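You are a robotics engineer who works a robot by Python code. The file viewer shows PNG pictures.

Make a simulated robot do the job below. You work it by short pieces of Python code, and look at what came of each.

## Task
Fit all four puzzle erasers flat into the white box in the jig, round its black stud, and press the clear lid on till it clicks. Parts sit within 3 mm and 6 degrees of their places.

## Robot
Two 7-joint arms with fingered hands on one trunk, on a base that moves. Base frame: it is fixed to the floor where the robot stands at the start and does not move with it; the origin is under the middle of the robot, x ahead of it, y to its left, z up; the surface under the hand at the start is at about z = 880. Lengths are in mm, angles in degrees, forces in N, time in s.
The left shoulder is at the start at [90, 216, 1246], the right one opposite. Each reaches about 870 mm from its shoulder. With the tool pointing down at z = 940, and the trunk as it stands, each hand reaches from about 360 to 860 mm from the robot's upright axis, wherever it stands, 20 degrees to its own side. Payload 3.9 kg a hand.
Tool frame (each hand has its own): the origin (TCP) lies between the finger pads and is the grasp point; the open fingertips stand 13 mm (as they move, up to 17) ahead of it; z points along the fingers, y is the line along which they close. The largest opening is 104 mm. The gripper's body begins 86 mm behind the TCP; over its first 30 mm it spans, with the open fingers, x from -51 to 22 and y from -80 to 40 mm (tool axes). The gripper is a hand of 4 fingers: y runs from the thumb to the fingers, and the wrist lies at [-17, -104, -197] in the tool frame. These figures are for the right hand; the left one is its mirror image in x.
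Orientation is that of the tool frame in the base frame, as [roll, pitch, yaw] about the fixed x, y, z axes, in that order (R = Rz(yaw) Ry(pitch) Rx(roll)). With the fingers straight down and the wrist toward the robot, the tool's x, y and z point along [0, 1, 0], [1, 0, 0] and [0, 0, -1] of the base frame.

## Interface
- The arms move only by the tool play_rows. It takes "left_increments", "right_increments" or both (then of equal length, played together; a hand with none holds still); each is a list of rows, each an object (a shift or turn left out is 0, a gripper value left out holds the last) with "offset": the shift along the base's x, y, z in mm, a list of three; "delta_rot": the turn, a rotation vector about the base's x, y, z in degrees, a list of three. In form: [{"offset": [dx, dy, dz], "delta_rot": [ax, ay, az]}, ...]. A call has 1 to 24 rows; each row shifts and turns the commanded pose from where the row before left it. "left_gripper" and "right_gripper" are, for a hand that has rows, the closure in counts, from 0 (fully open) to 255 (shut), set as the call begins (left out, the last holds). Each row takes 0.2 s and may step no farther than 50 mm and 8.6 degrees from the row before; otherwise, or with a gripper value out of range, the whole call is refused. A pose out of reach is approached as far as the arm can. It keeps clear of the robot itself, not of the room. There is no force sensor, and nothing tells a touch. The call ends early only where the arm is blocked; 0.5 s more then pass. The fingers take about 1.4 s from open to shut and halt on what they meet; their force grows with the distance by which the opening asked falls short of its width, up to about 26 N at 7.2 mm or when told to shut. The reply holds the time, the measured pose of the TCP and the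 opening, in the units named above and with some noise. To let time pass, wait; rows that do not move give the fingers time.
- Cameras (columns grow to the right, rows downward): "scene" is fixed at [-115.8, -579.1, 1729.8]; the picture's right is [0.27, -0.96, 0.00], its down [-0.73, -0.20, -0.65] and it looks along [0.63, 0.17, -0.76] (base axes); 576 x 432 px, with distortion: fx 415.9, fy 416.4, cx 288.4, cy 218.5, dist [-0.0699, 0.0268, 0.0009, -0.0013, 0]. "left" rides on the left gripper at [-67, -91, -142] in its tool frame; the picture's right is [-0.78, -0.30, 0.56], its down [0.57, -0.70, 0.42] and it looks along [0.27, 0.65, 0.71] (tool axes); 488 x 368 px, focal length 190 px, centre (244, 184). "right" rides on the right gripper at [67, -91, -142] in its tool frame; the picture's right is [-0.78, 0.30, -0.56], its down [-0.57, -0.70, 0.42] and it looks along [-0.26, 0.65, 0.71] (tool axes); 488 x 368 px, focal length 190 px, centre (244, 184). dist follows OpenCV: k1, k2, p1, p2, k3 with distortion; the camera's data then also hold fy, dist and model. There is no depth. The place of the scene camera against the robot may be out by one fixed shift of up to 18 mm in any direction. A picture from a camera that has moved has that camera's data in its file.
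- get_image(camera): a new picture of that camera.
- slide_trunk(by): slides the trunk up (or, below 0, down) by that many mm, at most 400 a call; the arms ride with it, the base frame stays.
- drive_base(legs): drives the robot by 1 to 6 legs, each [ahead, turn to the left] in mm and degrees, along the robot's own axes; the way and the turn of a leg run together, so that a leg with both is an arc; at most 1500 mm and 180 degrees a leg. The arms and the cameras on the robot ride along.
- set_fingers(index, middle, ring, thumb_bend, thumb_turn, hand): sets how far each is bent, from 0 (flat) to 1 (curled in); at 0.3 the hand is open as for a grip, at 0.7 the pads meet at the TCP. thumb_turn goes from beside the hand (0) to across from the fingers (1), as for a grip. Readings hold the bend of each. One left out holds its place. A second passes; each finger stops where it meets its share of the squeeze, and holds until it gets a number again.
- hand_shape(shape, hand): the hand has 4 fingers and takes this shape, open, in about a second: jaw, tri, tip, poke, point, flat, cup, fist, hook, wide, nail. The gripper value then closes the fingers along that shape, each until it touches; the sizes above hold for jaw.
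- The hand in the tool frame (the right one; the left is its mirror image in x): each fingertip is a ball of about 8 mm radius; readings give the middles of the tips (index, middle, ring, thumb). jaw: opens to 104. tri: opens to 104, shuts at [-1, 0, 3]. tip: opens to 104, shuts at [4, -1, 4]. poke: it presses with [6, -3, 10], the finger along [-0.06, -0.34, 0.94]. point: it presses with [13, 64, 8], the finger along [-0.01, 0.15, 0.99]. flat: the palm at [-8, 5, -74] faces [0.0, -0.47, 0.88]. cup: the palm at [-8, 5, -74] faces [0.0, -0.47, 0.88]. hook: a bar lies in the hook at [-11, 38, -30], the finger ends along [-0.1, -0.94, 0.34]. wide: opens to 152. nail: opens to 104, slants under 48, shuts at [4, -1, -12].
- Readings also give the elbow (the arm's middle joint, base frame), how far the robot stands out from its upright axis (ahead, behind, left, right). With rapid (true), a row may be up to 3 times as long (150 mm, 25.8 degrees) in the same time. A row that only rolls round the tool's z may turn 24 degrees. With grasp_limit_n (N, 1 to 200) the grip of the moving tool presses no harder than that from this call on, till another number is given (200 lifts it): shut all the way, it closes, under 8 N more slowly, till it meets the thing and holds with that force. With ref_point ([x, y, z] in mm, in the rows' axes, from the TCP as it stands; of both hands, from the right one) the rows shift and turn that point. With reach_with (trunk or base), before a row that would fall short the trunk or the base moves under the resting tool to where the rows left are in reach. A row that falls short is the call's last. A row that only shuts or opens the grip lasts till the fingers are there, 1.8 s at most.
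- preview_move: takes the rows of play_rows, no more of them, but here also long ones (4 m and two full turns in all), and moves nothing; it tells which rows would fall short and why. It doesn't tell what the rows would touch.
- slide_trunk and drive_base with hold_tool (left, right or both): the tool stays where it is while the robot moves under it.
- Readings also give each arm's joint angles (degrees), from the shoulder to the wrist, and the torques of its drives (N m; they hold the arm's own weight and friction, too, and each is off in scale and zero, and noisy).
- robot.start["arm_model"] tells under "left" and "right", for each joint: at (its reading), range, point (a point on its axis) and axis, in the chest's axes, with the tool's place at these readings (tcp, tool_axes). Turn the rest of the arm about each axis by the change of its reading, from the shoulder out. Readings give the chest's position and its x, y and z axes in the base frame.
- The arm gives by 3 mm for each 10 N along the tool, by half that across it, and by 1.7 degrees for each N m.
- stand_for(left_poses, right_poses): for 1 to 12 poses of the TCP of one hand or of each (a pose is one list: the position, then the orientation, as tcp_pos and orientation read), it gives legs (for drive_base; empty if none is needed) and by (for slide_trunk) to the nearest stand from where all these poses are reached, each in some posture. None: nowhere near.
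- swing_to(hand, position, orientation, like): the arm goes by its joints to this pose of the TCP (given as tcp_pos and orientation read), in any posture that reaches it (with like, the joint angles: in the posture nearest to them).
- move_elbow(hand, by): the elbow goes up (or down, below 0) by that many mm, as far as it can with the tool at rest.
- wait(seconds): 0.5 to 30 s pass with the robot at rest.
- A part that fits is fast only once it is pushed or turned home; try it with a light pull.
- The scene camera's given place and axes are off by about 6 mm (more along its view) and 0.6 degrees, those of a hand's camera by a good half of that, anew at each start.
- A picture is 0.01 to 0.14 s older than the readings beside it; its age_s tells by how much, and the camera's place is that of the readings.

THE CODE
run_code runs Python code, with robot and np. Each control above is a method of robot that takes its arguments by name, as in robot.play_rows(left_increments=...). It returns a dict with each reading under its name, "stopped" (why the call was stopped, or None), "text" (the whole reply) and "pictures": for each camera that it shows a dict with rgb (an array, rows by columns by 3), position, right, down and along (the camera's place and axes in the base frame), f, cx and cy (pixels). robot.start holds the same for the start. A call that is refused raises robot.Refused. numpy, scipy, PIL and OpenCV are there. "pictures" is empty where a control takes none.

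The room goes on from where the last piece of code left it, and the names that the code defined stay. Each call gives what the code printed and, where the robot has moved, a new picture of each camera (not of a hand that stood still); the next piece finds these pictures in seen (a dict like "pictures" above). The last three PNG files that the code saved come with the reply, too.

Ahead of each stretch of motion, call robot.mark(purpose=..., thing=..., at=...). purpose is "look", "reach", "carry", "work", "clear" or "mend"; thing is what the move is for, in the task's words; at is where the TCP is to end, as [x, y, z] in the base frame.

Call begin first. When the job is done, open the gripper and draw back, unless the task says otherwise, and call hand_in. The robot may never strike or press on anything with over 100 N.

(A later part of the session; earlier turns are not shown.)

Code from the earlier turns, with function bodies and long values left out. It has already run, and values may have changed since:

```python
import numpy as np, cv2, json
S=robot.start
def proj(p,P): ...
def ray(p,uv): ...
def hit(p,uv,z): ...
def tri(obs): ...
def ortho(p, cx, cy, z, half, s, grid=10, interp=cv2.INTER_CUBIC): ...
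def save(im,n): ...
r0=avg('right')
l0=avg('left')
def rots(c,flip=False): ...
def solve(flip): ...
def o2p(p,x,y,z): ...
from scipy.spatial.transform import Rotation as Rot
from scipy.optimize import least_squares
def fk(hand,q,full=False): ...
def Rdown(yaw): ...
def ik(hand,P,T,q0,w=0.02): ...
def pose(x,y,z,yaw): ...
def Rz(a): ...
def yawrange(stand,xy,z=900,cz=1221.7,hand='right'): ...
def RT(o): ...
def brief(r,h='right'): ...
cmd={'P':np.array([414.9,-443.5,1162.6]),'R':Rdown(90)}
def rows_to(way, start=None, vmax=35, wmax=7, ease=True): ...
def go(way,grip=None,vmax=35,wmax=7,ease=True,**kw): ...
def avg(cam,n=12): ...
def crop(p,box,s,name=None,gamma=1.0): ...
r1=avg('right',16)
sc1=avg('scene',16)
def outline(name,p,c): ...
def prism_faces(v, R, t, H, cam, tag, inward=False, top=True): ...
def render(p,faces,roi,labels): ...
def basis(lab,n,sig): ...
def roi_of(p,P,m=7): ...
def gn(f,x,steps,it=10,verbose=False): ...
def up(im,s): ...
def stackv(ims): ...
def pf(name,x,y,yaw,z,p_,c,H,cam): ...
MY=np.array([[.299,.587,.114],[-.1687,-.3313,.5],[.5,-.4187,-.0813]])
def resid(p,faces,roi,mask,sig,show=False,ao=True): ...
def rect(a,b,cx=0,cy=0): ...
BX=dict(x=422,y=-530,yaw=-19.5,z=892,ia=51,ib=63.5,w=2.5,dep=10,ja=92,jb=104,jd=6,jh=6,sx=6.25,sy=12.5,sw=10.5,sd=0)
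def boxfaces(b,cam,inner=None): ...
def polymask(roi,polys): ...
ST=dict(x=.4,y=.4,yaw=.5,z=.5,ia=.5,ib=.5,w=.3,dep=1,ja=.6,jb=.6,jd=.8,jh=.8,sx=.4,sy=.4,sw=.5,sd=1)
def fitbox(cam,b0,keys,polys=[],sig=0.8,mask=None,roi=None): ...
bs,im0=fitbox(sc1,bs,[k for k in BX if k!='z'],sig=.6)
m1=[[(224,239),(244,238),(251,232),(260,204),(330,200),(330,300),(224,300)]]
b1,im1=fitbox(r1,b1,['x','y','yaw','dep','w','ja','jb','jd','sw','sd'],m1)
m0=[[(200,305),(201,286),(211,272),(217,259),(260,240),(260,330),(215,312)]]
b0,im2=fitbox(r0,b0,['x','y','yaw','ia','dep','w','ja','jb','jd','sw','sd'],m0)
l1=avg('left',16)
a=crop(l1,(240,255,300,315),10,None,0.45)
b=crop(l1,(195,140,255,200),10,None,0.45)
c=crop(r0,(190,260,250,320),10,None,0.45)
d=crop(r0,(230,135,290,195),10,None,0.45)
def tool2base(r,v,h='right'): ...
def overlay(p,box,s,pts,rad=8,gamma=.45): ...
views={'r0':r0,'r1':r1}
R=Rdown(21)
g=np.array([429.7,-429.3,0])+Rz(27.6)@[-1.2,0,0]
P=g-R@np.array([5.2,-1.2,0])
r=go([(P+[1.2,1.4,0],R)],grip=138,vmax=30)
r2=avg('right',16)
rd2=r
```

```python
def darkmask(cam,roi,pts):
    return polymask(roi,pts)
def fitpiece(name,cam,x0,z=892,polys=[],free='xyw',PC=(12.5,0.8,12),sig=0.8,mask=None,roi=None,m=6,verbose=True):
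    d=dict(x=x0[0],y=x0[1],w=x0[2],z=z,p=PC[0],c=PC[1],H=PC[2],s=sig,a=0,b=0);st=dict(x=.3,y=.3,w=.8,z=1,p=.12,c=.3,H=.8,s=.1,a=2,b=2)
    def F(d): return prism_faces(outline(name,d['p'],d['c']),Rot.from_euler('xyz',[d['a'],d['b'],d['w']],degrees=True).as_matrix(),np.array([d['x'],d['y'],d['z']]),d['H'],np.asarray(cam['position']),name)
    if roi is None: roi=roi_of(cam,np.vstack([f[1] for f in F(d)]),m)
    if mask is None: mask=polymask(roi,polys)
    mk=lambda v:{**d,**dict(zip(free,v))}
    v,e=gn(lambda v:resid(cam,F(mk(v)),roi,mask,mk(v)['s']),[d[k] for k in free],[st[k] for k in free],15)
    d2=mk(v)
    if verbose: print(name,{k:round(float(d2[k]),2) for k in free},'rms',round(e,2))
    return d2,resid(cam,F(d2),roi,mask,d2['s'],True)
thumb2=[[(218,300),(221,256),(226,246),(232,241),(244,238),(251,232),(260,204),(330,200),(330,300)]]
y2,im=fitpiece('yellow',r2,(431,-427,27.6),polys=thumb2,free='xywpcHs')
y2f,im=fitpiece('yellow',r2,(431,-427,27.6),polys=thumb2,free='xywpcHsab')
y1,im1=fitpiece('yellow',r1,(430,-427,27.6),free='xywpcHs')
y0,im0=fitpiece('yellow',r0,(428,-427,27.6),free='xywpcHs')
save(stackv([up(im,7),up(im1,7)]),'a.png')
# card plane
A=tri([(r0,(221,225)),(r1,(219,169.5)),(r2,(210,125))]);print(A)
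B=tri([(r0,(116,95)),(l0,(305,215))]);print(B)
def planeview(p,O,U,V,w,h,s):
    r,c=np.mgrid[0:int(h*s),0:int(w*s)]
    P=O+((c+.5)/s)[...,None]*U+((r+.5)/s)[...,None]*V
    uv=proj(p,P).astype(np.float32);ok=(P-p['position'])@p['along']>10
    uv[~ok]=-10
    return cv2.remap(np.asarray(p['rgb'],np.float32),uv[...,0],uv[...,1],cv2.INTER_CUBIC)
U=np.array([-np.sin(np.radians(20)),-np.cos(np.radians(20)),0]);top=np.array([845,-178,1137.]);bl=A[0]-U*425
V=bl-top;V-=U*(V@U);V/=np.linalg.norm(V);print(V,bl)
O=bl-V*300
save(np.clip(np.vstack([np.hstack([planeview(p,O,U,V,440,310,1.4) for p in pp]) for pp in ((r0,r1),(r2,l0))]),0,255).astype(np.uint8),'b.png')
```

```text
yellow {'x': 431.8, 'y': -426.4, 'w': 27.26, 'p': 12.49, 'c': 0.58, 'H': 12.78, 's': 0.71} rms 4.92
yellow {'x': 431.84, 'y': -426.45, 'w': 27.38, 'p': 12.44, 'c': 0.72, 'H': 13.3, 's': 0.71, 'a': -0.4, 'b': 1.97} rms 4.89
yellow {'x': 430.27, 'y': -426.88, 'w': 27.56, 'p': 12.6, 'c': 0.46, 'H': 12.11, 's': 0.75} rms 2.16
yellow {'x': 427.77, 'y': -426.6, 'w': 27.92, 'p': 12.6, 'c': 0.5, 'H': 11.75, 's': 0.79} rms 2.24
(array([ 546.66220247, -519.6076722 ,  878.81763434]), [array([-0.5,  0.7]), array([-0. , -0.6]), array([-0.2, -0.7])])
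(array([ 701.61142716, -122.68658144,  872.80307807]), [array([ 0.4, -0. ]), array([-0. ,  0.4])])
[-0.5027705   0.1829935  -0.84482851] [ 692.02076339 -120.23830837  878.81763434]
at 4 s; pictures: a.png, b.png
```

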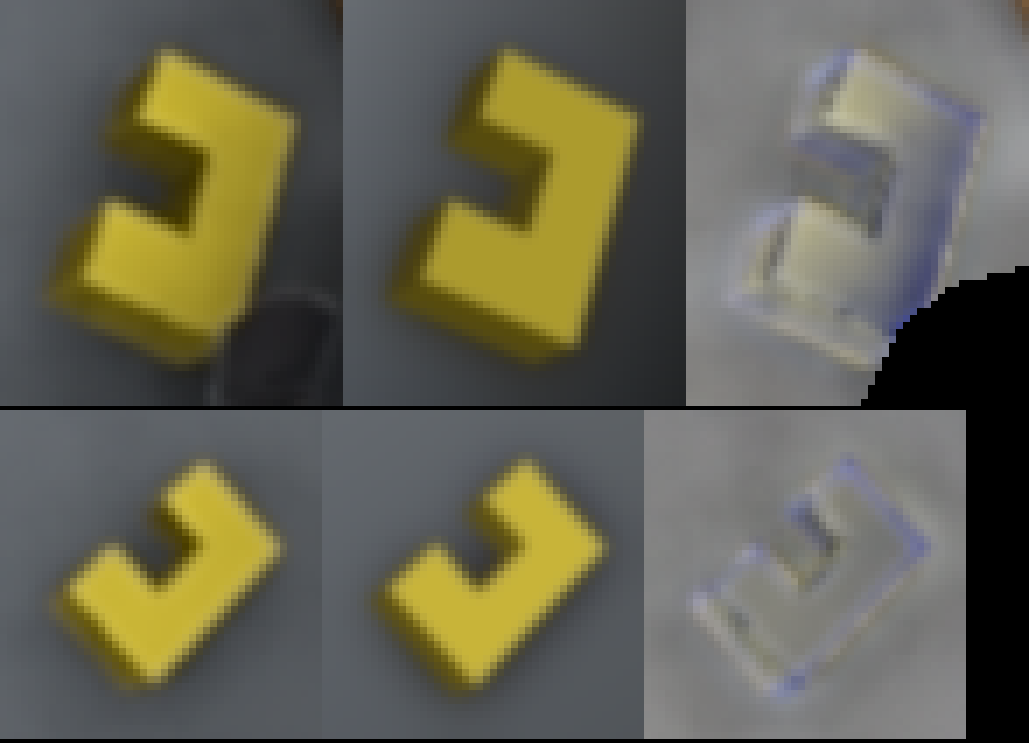

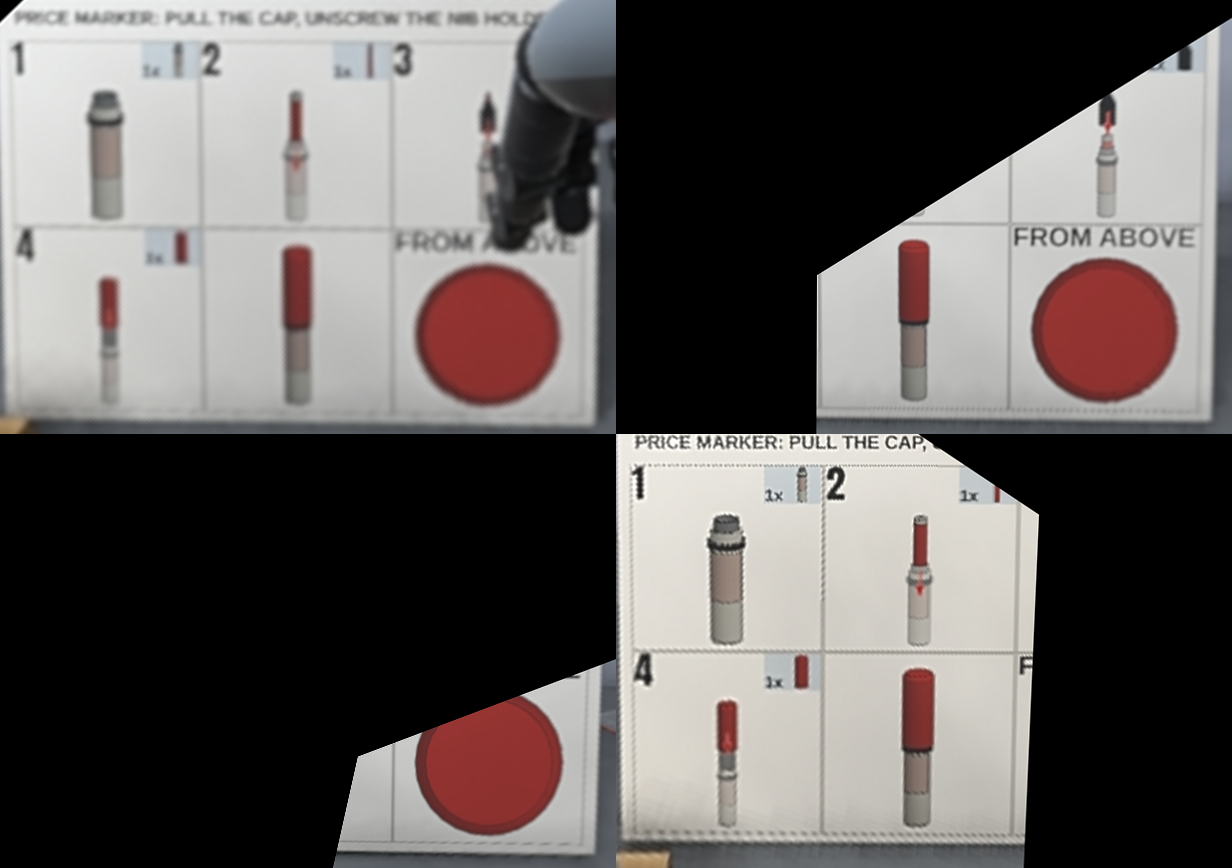

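```python
def resid(p,faces,roi,mask,sig,show=False,ao=True):
    labels=['bg'];lab=render(p,faces,roi,labels);B0=basis(lab,len(labels),0.2)
    x0,y0,x1,y1=roi;I=np.asarray(p['rgb'],np.float32)[y0:y1,x0:x1]@MY.T
    yy,xx=np.mgrid[-1:1:(y1-y0)*1j,-1:1:(x1-x0)*1j]
    M=np.zeros_like(I)
    for ch,s in (([0],max(sig,.25)),([1,2],np.hypot(sig,0.8))):
        B=[cv2.GaussianBlur(b,(9,9),s,borderType=cv2.BORDER_REPLICATE) for b in B0]
        ex=[]
        for i,l in enumerate(labels):
            if l.endswith('top') or l in('bg','floor','rim'): ex+=[B[i]*xx,B[i]*yy,B[i]*xx*xx*.5,B[i]*yy*yy*.5,B[i]*xx*yy*.5]
            else: ex+=[B[i]*xx*.3,B[i]*yy*.3]
            if l in('jigtop','floor','bg'): ex+=[B[i]*cv2.GaussianBlur(1-B[i],(0,0),4)]
        A=np.stack(B+ex,-1);Am=A[mask].astype(np.float64);Im=I[mask][:,ch]
        C=np.linalg.solve(Am.T@Am+np.diag([1e-3]*len(B)+[0.05]*len(ex)),Am.T@Im)
        M[...,ch]=A@C
    if show:
        Mi=np.linalg.inv(MY).T;D=128+2*((I-M)@Mi);D[~mask]=0
        return np.clip(np.hstack([I@Mi,M@Mi,D]),0,255).astype(np.uint8)
    return (I-M)[mask].ravel()
y2,im=fitpiece('yellow',r2,(431,-427,27.6),polys=thumb2,free='xywpcHs')
y1,im1=fitpiece('yellow',r1,(430,-427,27.6),free='xywpcHs')
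y0,im0=fitpiece('yellow',r0,(428,-427,27.6),free='xywpcHs')
pk0,_=fitpiece('pink',r0,(515,-189,-31),free='xywpcHs')
pkl,_=fitpiece('pink',l0,(519,-192,-31),free='xywpcs',sig=.4)
OBS=[] # (view, feature, uv, weight)
views['l0']=l0
def addpiece(vn,tag,name,d,w=1):
    o=outline(name,d['p'],0);P=np.c_[o,np.zeros(len(o))]@Rz(d['w']).T+[d['x'],d['y'],d['z']]
    for i,uv in enumerate(proj(views[vn],P)):OBS.append((vn,('piece',tag,name,i),uv,w))
addpiece('r0','y','yellow',y0);addpiece('r1','y','yellow',y1);addpiece('r2','y','yellow',y2);addpiece('r0','p','pink',pk0);addpiece('l0','p','pink',pkl)
def gray(a): return cv2.GaussianBlur(a[...,1].astype(np.float32),(0,0),2.0)
pv={k:planeview(views[k],O,U,V,440,320,1.4) for k in views}
def match(k,box,ref='r0'):
    x0,y0,x1,y1=box;T=gray(pv[ref])[y0:y1,x0:x1];G=gray(pv[k])
    m=12;res=cv2.matchTemplate(G[y0-m:y1+m,x0-m:x1+m],T,cv2.TM_CCOEFF_NORMED);_,_,_,loc=cv2.minMaxLoc(res)
    Wm=np.array([[1,0,x0+loc[0]-m],[0,1,y0+loc[1]-m]],np.float32)
    cc,Wm=cv2.findTransformECC(T,G,Wm,cv2.MOTION_TRANSLATION,(3,100,1e-5),None,1)
    return Wm[:,2]-[x0,y0],cc
pat={'circ_ll':((410,345,490,412),['r1','r2']),'circ_lr':((490,345,568,412),['r1','r2']),'circ_up':((420,258,560,320),['r1']),'corner':((570,395,603,433),['r1','r2']),'cap':((272,236,322,290),['r1','l0']),'capb':((272,305,322,385),['r1','l0']),'from':((388,222,460,256),['r1']),'m1':((80,84,130,160),['l0']),'m4':((90,268,128,360),['l0']),'two':((140,38,225,84),['l0'])}
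for n,(box,vs) in pat.items():
    c=np.array([(box[0]+box[2])/2,(box[1]+box[3])/2])
    for k in ['r0']+vs:
        d,cc=(np.zeros(2),1) if k=='r0' else match(k,box)
        q=(c+d)/1.4;OBS.append((k,('pt',n),proj(views[k],O+q[0]*U+q[1]*V),1.0))
        if k!='r0':print(n,k,np.round(d/1.4,2),round(cc,3))
def calcam(p,c):
    # c: shift (right, down, along) mm, rotvec in camera axes deg
    Rc=np.stack([p['right'],p['down'],p['along']],1);Rc=Rot.from_matrix(Rc).as_matrix();R2=Rc@Rot.from_rotvec(np.radians(c[3:6])).as_matrix()
    return {**p,'position':p['position']+Rc@c[:3],'right':R2[:,0],'down':R2[:,1],'along':R2[:,2]}
def BA(extra=None,verbose=True):
    pts=sorted({o[1][1] for o in OBS if o[1][0]=='pt'});pcs=sorted({o[1][1] for o in OBS if o[1][0]=='piece'})
    x0=[0]*12+[892,12.5]
    for n in pts: x0+=list(tri([(views[o[0]],o[2]) for o in OBS if o[1]==('pt',n)])[0])
    for n in pcs: x0+=list(INIT[n])
    def f(x):
        cams={k:calcam(v,x[:6] if k[0]=='r' else x[6:12]) for k,v in views.items()};out=[]
        for vn,ft,uv,w in OBS:
            if ft[0]=='pt': i=14+3*pts.index(ft[1]);P=x[i:i+3]
            else:
                i=14+3*len(pts)+3*pcs.index(ft[1]);o=outline(ft[2],x[13],0)[ft[3]];P=Rz(x[i+2])@np.r_[o,0]+[x[i],x[i+1],x[12]]
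            out+=list(w*(proj(cams[vn],P)-uv)/0.2)
        out+=list(x[:3]/2.5)+list(x[3:6]/0.3)+list(x[6:9]/2.5)+list(x[9:12]/0.3)
        if extra: out+=list(extra(x))
        return np.array(out)
    s=least_squares(f,x0,loss='soft_l1',f_scale=2);C=np.sqrt(np.diag(np.linalg.inv(s.jac.T@s.jac)))
    print('right',s.x[:6].round(2),C[:6].round(2));print('left',s.x[6:12].round(2));print('ztop,pitch',s.x[12:14].round(2),C[12:14].round(2),'rms',np.sqrt(np.mean(s.fun**2)).round(2))
    i=14+3*len(pts);print({n:s.x[i+3*j:i+3*j+3].round(2).tolist() for j,n in enumerate(pcs)})
    return s.x
INIT={'y':(430,-427,27.5),'p':(517,-190,-31)}
x=BA()
CAL=x[:6]
save(overlay(calcam(r2,CAL),(200,150,300,290),7,tool2base(rd2,rd2['right_fingertips']),gamma=.5),'a.png')
save(overlay(calcam(r1,CAL),(200,150,300,290),7,np.array([421.8,-429.4,1010.1])+np.array(rd2['right_fingertips'])@RT([179.9,-.1,45]).T,gamma=.5),'b.png')
```

```text
yellow {'x': 431.45, 'y': -426.56, 'w': 27.64, 'p': 12.46, 'c': 0.38, 'H': 13.69, 's': 0.79} rms 2.42
yellow {'x': 430.28, 'y': -426.86, 'w': 27.54, 'p': 12.48, 'c': 0.36, 'H': 12.48, 's': 0.74} rms 1.67
yellow {'x': 427.6, 'y': -426.52, 'w': 27.65, 'p': 12.34, 'c': 0.08, 'H': 18.91, 's': 0.81} rms 1.92
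pink {'x': 514.14, 'y': -190.14, 'w': -31.53, 'p': 12.41, 'c': 0.41, 'H': 14.51, 's': 0.77} rms 2.16
pink {'x': 519.27, 'y': -192.25, 'w': -31.23, 'p': 12.63, 'c': 1.29, 's': 0.32} rms 2.79
circ_ll r1 [ 0.3  -2.88] 0.997
circ_ll r2 [ 0.15 -3.62] 0.996
circ_lr r1 [ 0.71 -3.01] 0.998
circ_lr r2 [ 1.04 -3.71] 0.997
circ_up r1 [ 1.13 -4.21] 0.998
corner r1 [ 0.5  -3.35] 0.996
corner r2 [ 0.44 -4.5 ] 0.985
cap r1 [ 0.54 -3.93] 0.991
cap l0 [ 3.61 -7.89] 0.986
capb r1 [ 0.31 -3.12] 0.992
capb l0 [ 2.75 -7.53] 0.984
from r1 [ 1.37 -3.94] 0.945
m1 l0 [ 3.4  -6.86] 0.984
m4 l0 [ 1.57 -7.76] 0.988
two l0 [ 5.75 -6.98] 0.962
right [ 4.43 -3.9  -0.5  -0.34  0.19 -0.39] [1.49 1.24 1.52 0.17 0.14 0.2 ]
left [ 3.49  1.36  1.42 -0.1   0.4   0.06]
ztop,pitch [894.81  12.48] [2.21 0.04] rms 0.54
{'p': [515.66, -195.05, -31.44], 'y': [429.96, -431.43, 27.74]}
at 4 s; pictures: a.png, b.png
```

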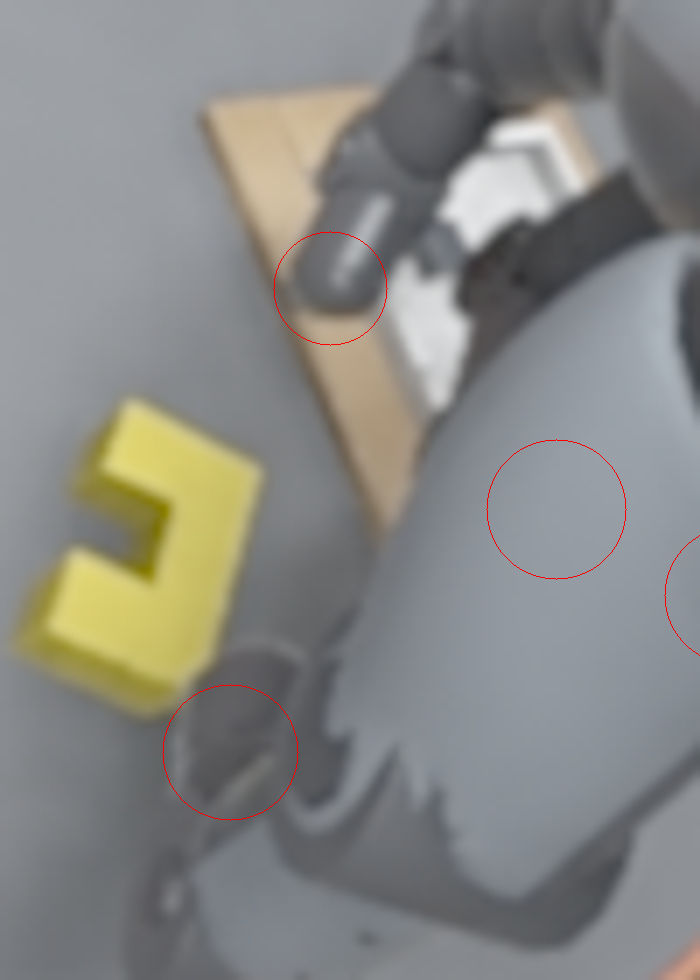

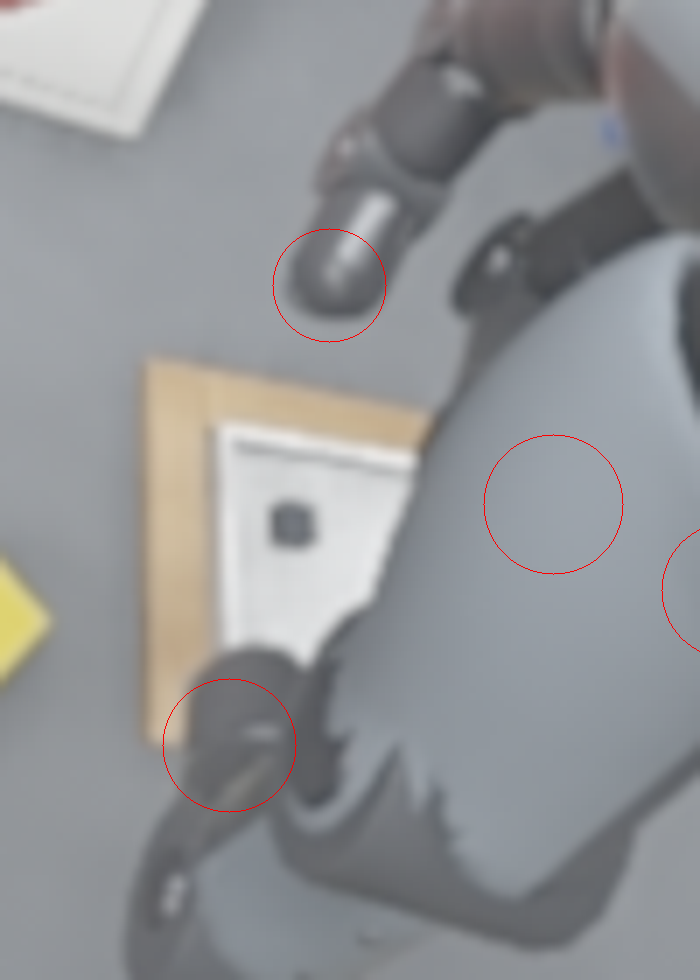

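```python
def camR(p): return Rot.from_matrix(np.stack([p['right'],p['down'],p['along']],1)).as_matrix()
for p,pos,o in [(r0,S['right_tcp_pos'],S['right_orientation']),(r1,[421.8,-429.4,1010.1],[179.9,-.1,45]),(r2,rd2['right_tcp_pos'],rd2['right_orientation']),(rd2['pictures']['right'] if rd2['pictures'] else r2,rd2['right_tcp_pos'],rd2['right_orientation'])]:
    T=RT(o);print((T.T@(p['position']-pos)).round(2),(T.T@camR(p)).T.round(4).tolist())
def gridcrop(p,box,s,gamma=.5):
    a=crop(p,box,s,None,gamma).copy()
    for x in range(box[0],box[2]):
        if x%5==0:
            cv2.putText(a,str(x),(int((x-box[0]+.5)*s)-12,12),0,.4,(255,0,0),1)
            for y in range(box[1],box[3]):
                if y%5==0: cv2.circle(a,(int((x-box[0]+.5)*s),int((y-box[1]+.5)*s)),1,(255,0,0),-1)
    for y in range(box[1],box[3]):
        if y%5==0: cv2.putText(a,str(y),(0,int((y-box[1]+.5)*s)+4),0,.4,(255,0,0),1)
    return a
save(np.vstack([np.hstack([gridcrop(r1,(230,165,270,205),14),gridcrop(r1,(215,232,255,272),14)]),np.hstack([gridcrop(r2,(230,165,270,205),14),gridcrop(r2,(215,232,255,272),14,.35)])]),'a.png')
save(np.hstack([gridcrop(r0,(195,275,235,315),14),gridcrop(r0,(235,160,275,200),14)]),'b.png')
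print(proj(r0,tool2base(S,S['right_fingertips'])),proj(r2,tool2base(rd2,rd2['right_fingertips'])))
```

```text
[  66.75  -90.8  -141.28] [[-0.7753, 0.2966, -0.5577], [-0.5732, -0.7012, 0.424], [-0.2653, 0.6484, 0.7136]]
[  67.21  -90.05 -142.54] [[-0.7742, 0.2978, -0.5585], [-0.5746, -0.7006, 0.4231], [-0.2653, 0.6485, 0.7135]]
[  67.24  -89.06 -142.1 ] [[-0.7757, 0.2969, -0.5569], [-0.5727, -0.7018, 0.4236], [-0.2651, 0.6475, 0.7144]]
[  67.24  -89.06 -142.1 ] [[-0.7757, 0.2969, -0.5569], [-0.5727, -0.7018, 0.4236], [-0.2651, 0.6475, 0.7144]]
[[249.05956325 172.43880831]
 [263.78272741 184.61497412]
 [281.8819938  195.30321898]
 [219.04054577 289.06579599]] [[251.94030641 187.76927684]
 [285.92452712 218.23101418]
 [311.64448453 230.37946148]
 [239.34119948 253.45476329]]
at 4 s; pictures: a.png, b.png
```

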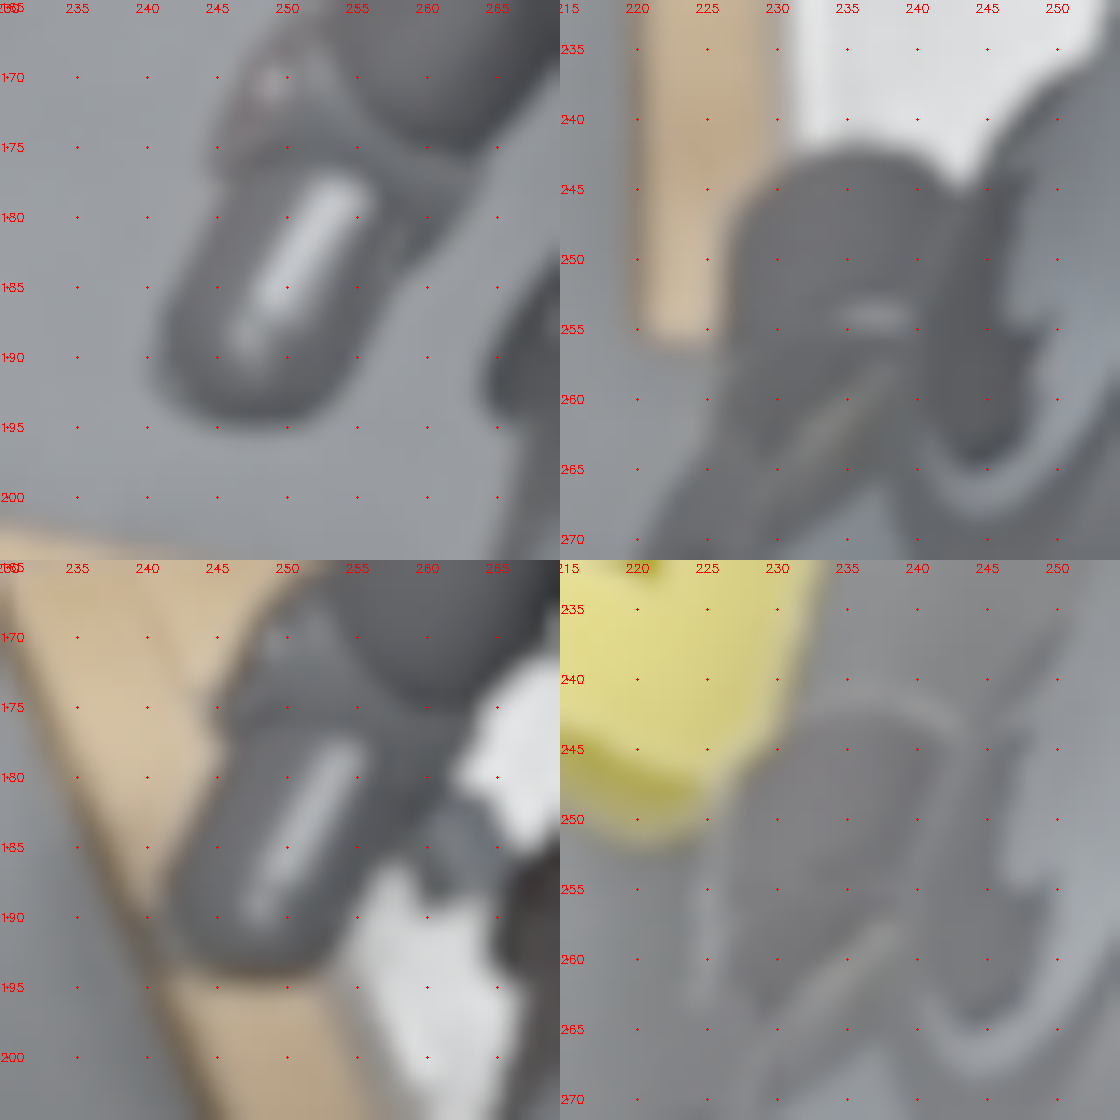

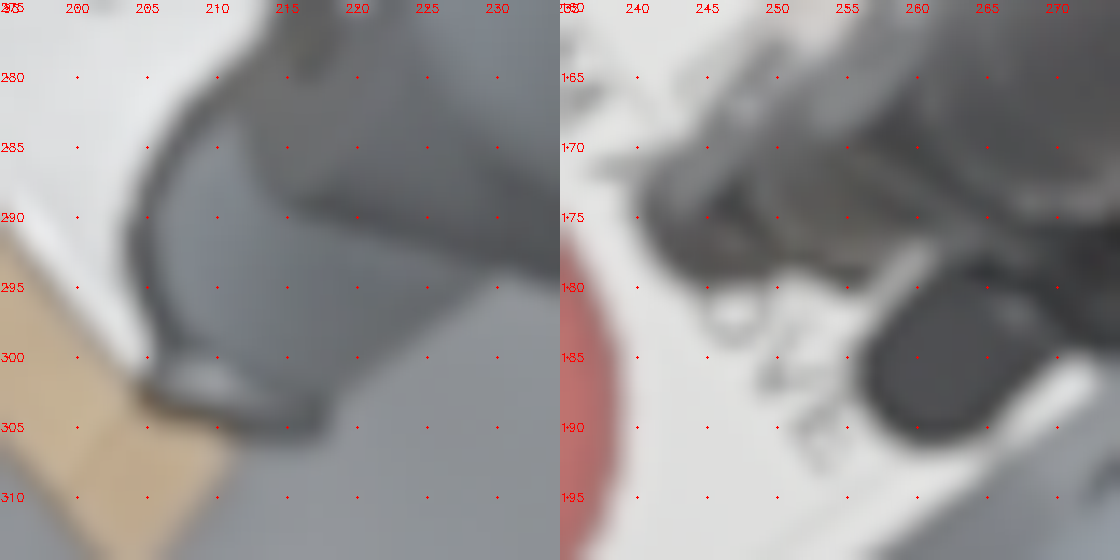

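```python
MR=Rot.from_matrix(np.array([[-0.7757,0.2966,-0.557],[-0.5727,-0.7012,0.4248],[-0.2642,0.6485,0.7138]]).T).as_matrix()
MT=np.array([67,-90.5,-142.])
def toolpose(p):
    T=camR(p)@MR.T;return p['position']-T@MT,T
for k in ['r0','r1','r2']:
    P,T=toolpose(views[k]);print(k,P.round(2),Rot.from_matrix(T).as_euler('xyz',degrees=True).round(2))
toolcam={'position':MT,'right':MR[:,0],'down':MR[:,1],'along':MR[:,2],'f':190.4,'cx':244.,'cy':184.}
FT=[((10.0,30.7,-12.4),(247.8,188.2)),((1.1,-33.2,-13.8),(235.7,250.8)),((13.0,58.8,2.8),(246.5,174)),((-10.5,59.6,4.7),(262,185.2)),((-0.3,-59.7,1.3),(215,291.5))]
print([ (proj(toolcam,a)-b).round(1) for a,b in FT])
def ftres(x): return np.concatenate([(proj(calcam(toolcam,x[:6]),a)-b)/0.8 for a,b in FT])
x=BA(ftres);CAL=x[:6];print((ftres(x)*.8).round(1))
```

```text
r0 [ 414.57 -443.92 1161.95] [-1.7999e+02 -3.0000e-02  8.9990e+01]
r1 [ 422.11 -429.73 1010.75] [1.7993e+02 3.0000e-02 4.5070e+01]
r2 [ 425.16 -432.01  917.63] [-1.7993e+02  3.0000e-02  2.1270e+01]
[array([ 4.4, -1.4]), array([4., 1.]), array([ 2.4, -0.9]), array([1.6, 0.1]), array([ 3.9, -1.7])]
right [ 2.27 -1.42  0.85 -0.18  0.21 -0.24] [0.47 0.56 0.84 0.14 0.11 0.16]
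left [ 3.94  2.42  3.04 -0.1   0.33  0.14]
ztop,pitch [891.29  12.52] [0.8  0.04] rms 0.64
{'p': [516.04, -193.7, -31.47], 'y': [429.78, -430.7, 27.68]}
[ 1.4 -0.5  0.1  2.6 -0.2 -0.2 -0.9  0.8 -0.4  0.1]
at 4 s; pictures: none, as the robot has not moved
```

```python
def look(n=10,name=None):
    p=avg('right',n)
    if name: views[name]=p
    P,T=toolpose(p);print('tool',P.round(2),Rot.from_matrix(T).as_euler('xyz',degrees=True).round(2),'cmd',cmd['P'].round(2))
    return p
robot.mark(purpose='reach',thing='yellow eraser',at=[424.2,-434.3,881.2])
r=go([(cmd['P']+[-1,-2.3,-36.4],cmd['R'])],vmax=12)
r3=look(10,'r3')
y3,im=fitpiece('yellow',calcam(r3,CAL),(429.8,-430.7,27.7),z=891.5,polys=thumb2+[[(238,170),(238,197),(258,197),(270,170)]],free='xyw')
P,T=toolpose(r3);print('piece in tool',(T.T@(np.array([y3['x'],y3['y'],891.5])-P)).round(2))
save(up(im,6),'b.png');crop(r3,(200,160,300,280),8,'a.png',.6)
```

```text
t 5.8 stopped None pos [425.7, -433.1, 881.7] ori [-179.8, -0.1, 20.9] open 47.8 tips [[10.0, 30.7, -12.4], [-10.6, -4.3, -45.6], [-29.0, -6.7, -54.4], [1.1, -33.2, -13.8]] elbow [45.3, -446.9, 1041.4] q [-12.4, 52.2, -10.6, 125.4, 9.9, -98.2, 94.9] chest [0.5, 0.3, 1221.9]
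tool [ 425.08 -433.89  881.72] [-1.798e+02  1.100e-01  2.091e+01] cmd [ 424.41 -433.74  881.6 ]
yellow {'x': 429.89, 'y': -430.5, 'w': 27.6} rms 2.94
piece in tool [ 5.69 -1.48 -9.79]
at 6 s; pictures: scene, right, b.png, a.png
```

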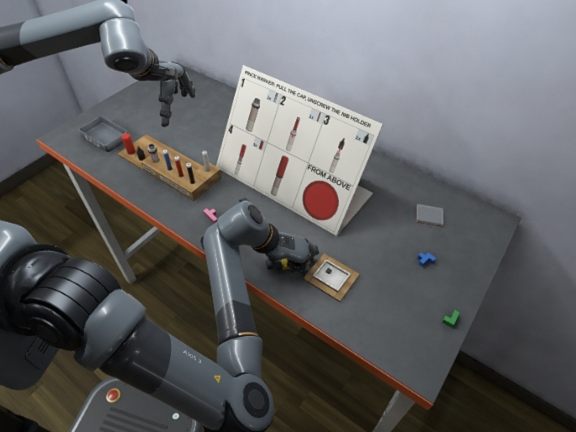

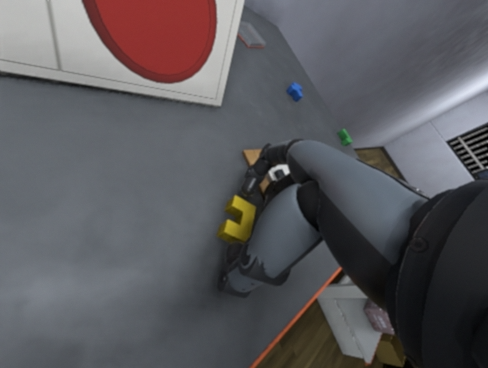

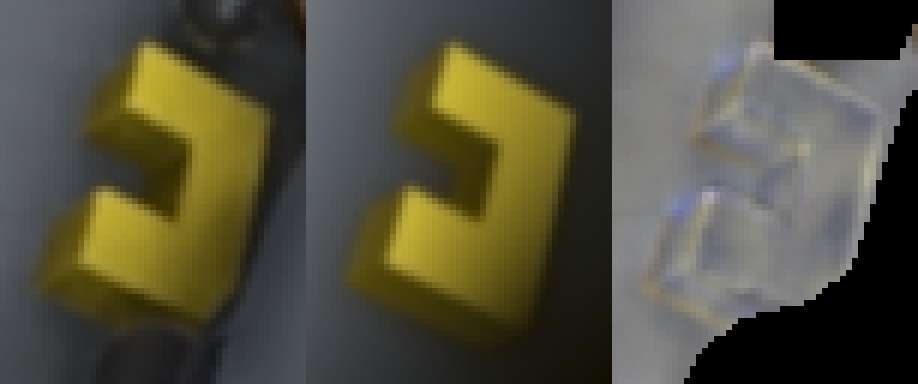

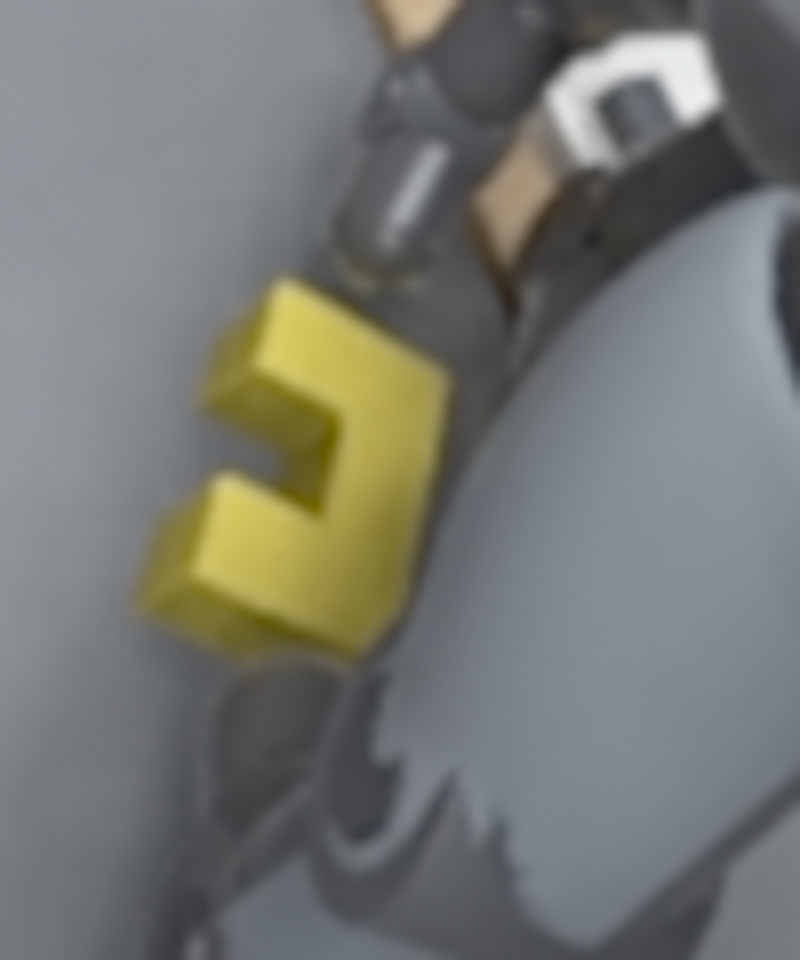

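```python
addpiece('r3','y','yellow',fitpiece('yellow',r3,(431.5,-427,27.6),polys=thumb2+[[(238,170),(238,197),(258,197),(270,170)]],free='xywp')[0])
x=BA(ftres);CAL=x[:6]
r=robot.play_rows(right_increments=[{'offset':[0,0,0]}],right_gripper=255,grasp_limit_n=5);brief(r)
r4=look(10)
crop(r4,(200,160,300,280),8,'a.png',.6)
```

```text
yellow {'x': 431.37, 'y': -426.38, 'w': 27.2, 'p': 12.5} rms 2.68
right [ 2.56 -1.23  1.17 -0.18  0.14 -0.21] [0.47 0.52 0.8  0.13 0.11 0.16]
left [ 3.68  2.3   3.22 -0.1   0.4   0.18]
ztop,pitch [891.34  12.55] [0.72 0.04] rms 0.67
{'p': [515.89, -193.71, -31.49], 'y': [429.66, -430.62, 27.52]}
t 7.1 stopped None pos [425.6, -433.2, 881.9] ori [-179.8, -0.1, 20.9] open 32.5 tips [[9.8, 22.3, -12.6], [-11.1, -2.9, -49.5], [-29.3, -6.8, -56.8], [0.1, -26.3, -12.8]] elbow [45.3, -446.9, 1041.4] q [-12.4, 52.2, -10.5, 125.4, 9.9, -98.2, 95.0] chest [0.4, 0.3, 1221.8]
tool [ 425.01 -433.89  881.91] [-1.7982e+02  8.0000e-02  2.0880e+01] cmd [ 424.41 -433.74  881.6 ]
at 7 s; pictures: scene, right, a.png
```

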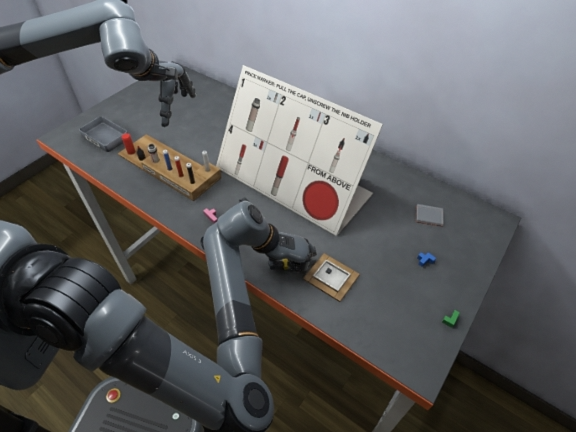

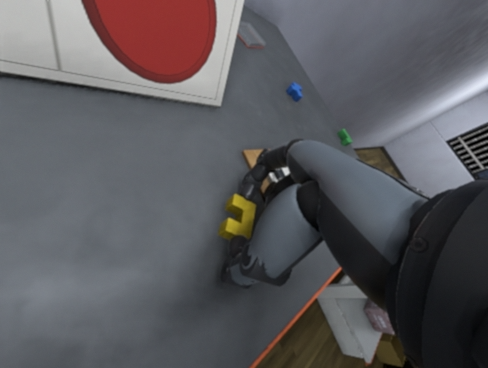

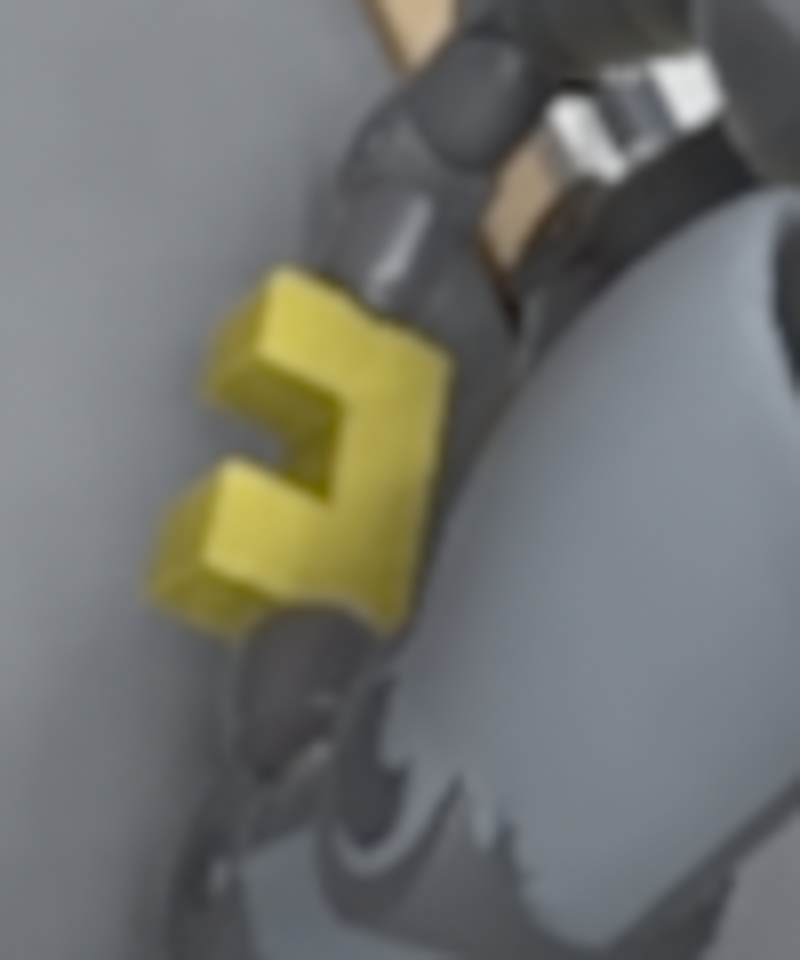

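```python
def circ(c,rad): return [(c[0]+rad*np.cos(a),c[1]+rad*np.sin(a)) for a in np.linspace(0,2*np.pi,24)]
HANDPOLY=[(243,246),(251,231),(259,208),(270,194),(296,182),(296,140),(488,140),(488,368),(330,368),(300,290),(250,290)]
def handpolys(r):
    tc=calcam(toolcam,CAL);t=np.array(r['right_fingertips']);i=proj(tc,t[0]);th=proj(tc,t[3])
    hull=lambda P:cv2.convexHull(np.array(P,np.float32))[:,0]
    return [HANDPOLY,hull(circ(i,8.5)+circ(i+[8,-16],11)+circ((285,155),16)),hull(circ(th+[0,-1.5],11)+circ(th+[-4,24],15)+circ((260,270),20))]
def inhand(name,p,r,x0,z,free='xyw',extra=[]):
    # fit in a frame that is the tool's turned over (z up): X=tool x, Y=-tool y, Z=-tool z
    Fl=np.diag([1,-1,-1.]);tc=calcam(toolcam,CAL);cam={**tc,'rgb':p['rgb'],**{k:Fl@tc[k] for k in['position','right','down','along']}}
    return fitpiece(name,cam,x0,z=z,polys=handpolys(r)+extra,free=free,PC=(12.53,0.5,12))
ZT=891.5
zh=ZT-881.9
h4,im=inhand('yellow',r4,r,(5.7,1.5,6.7),zh)
h4b,_=inhand('yellow',r4,r,(h4['x'],h4['y'],h4['w']),zh,'xywab')
robot.mark(purpose='carry',thing='yellow eraser',at=[430,-547,886])
r=go([(cmd['P']+[0,0,32],cmd['R'])],vmax=8,ease=False)
r5=look(10)
h5,im2=inhand('yellow',r5,r,(h4['x'],h4['y'],h4['w']),zh)
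h5b,_=inhand('yellow',r5,r,(h4['x'],h4['y'],h4['w']),zh,'xywab')
save(stackv([up(im,6),up(im2,6)]),'b.png');crop(r5,(200,160,300,280),8,'a.png',.6)
```

```text
yellow {'x': 5.5, 'y': -0.57, 'w': 8.47} rms 2.59
yellow {'x': 5.51, 'y': -0.66, 'w': 8.28, 'a': 0.56, 'b': 1.59} rms 2.56
t 8.3 stopped None pos [424.6, -432.6, 913.7] ori [-179.8, -0.2, 20.9] open 31.3 tips [[8.6, 22.5, -10.6], [-11.4, -2.0, -56.6], [-29.7, -5.5, -62.3], [0.1, -26.3, -12.8]] elbow [48.4, -456.1, 1048.3] q [-11.6, 53.6, -7.4, 128.6, 13.0, -102.2, 93.7] chest [0.4, 0.3, 1222.0]
tool [ 425.44 -433.65  914.24] [-1.7996e+02 -8.0000e-02  2.0850e+01] cmd [ 424.41 -433.74  913.6 ]
yellow {'x': 5.77, 'y': -0.32, 'w': 9.57} rms 5.59
yellow {'x': 5.71, 'y': -0.19, 'w': 8.71, 'a': 1.95, 'b': -0.66} rms 5.48
at 8 s; pictures: scene, right, b.png, a.png
```

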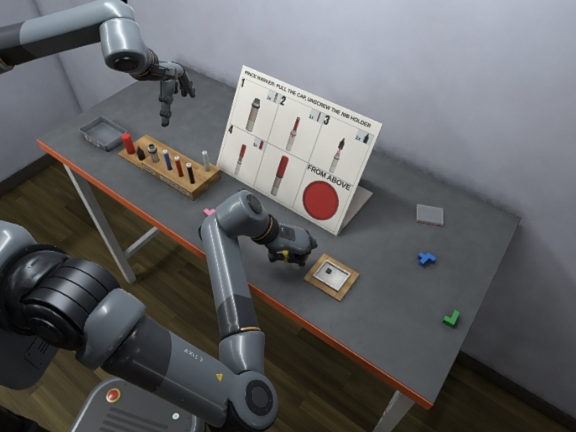

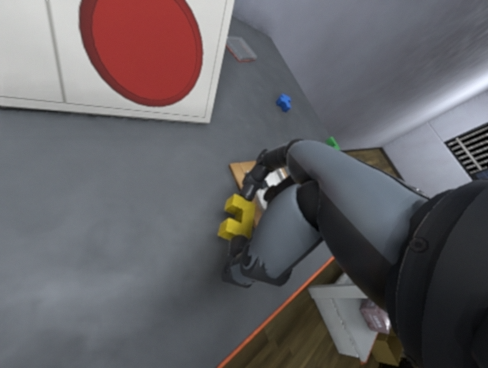

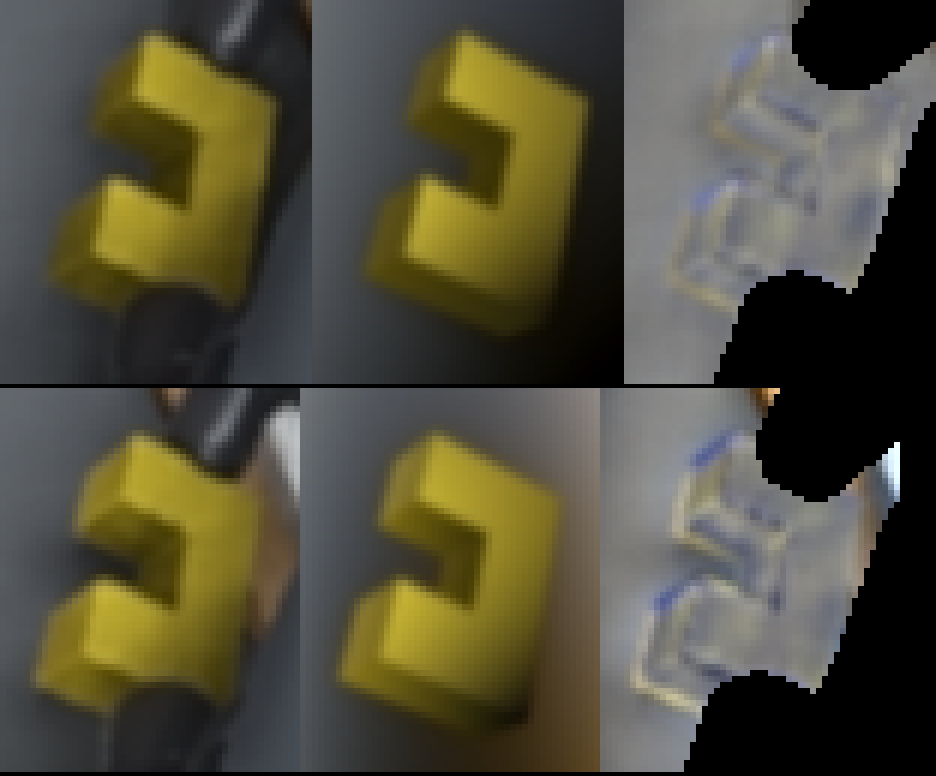

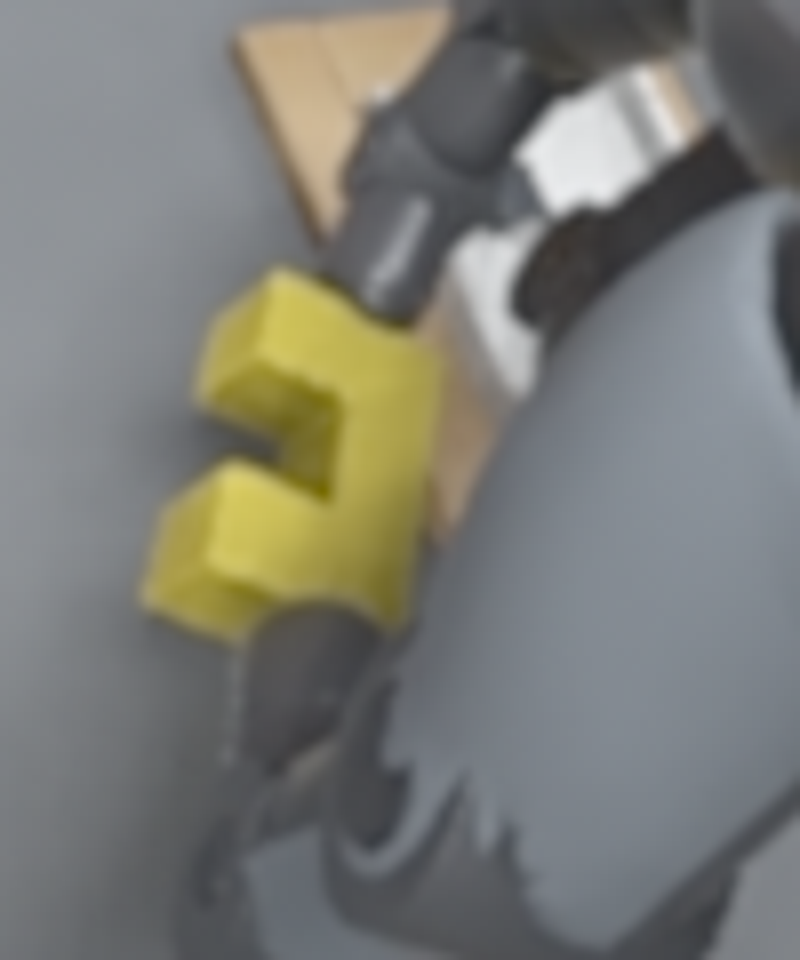

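```python
ex=[[(252,180),(252,240),(270,240),(270,180)],[(225,160),(225,189),(260,189),(260,160)]]
h5b,im=inhand('yellow',r5,r,(5.7,-0.2,8.7),zh-1,'xywabHs',ex)
h5c,im2=inhand('yellow',r5,r,(5.7,-0.2,8.7),zh-1,'xywzabHsc',ex)
h4c,im3=inhand('yellow',r4,r,(5.5,-0.6,8.5),zh,'xywHsc')
save(stackv([up(im,6),up(im2,6),up(im3,6)]),'b.png')
bb={**bs,'ia':51,'ib':63.5,'w':3.3,'dep':7,'ja':90,'jb':103,'jd':6,'jh':2,'sx':6.27,'sy':12.53,'sw':10,'sd':1,'z':888,'x':421,'y':-533,'yaw':-20}
b1,im1=fitbox(calcam(r1,CAL),bb,['x','y','yaw'],m1+[[(190,200),(190,270),(212,270),(212,200)],[(230,170),(230,198),(290,198),(290,170)]])
b0,im0=fitbox(calcam(r0,CAL),bb,['x','y','yaw'],m0+[[(150,230),(150,265),(178,265),(178,230)]])
R=Rdown(151.3)
print(robot.preview_move(right_increments=rows_to([((415,-490,935),Rdown(90)),((430,-547,925),R),((430,-547,886),R)]))['text'])
```

```text
yellow {'x': 5.18, 'y': -1.45, 'w': 9.56, 'a': -0.71, 'b': 2.85, 'H': 15.39, 's': 0.94} rms 3.36
yellow {'x': 6.45, 'y': 0.95, 'w': 8.51, 'z': 11.82, 'a': 2.07, 'b': 0.46, 'H': 13.54, 's': 0.96, 'c': 0.47} rms 3.36
yellow {'x': 5.48, 'y': -0.6, 'w': 8.51, 'H': 12.78, 's': 0.88, 'c': 0.45} rms 2.61
{'x': 422.78, 'y': -536.04, 'yaw': -19.75} sig 0.82 rms 3.2
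{'x': 422.42, 'y': -535.11, 'yaw': -20.01} sig 0.79 rms 2.14
every row is in reach
right fingertips at the last pose, as now bent (base frame): [[433.0, -522.0, 897.0], [439.0, -553.0, 942.0], [454.0, -565.0, 949.0], [418.0, -569.0, 899.0]]
at 8 s; pictures: scene, b.png
```

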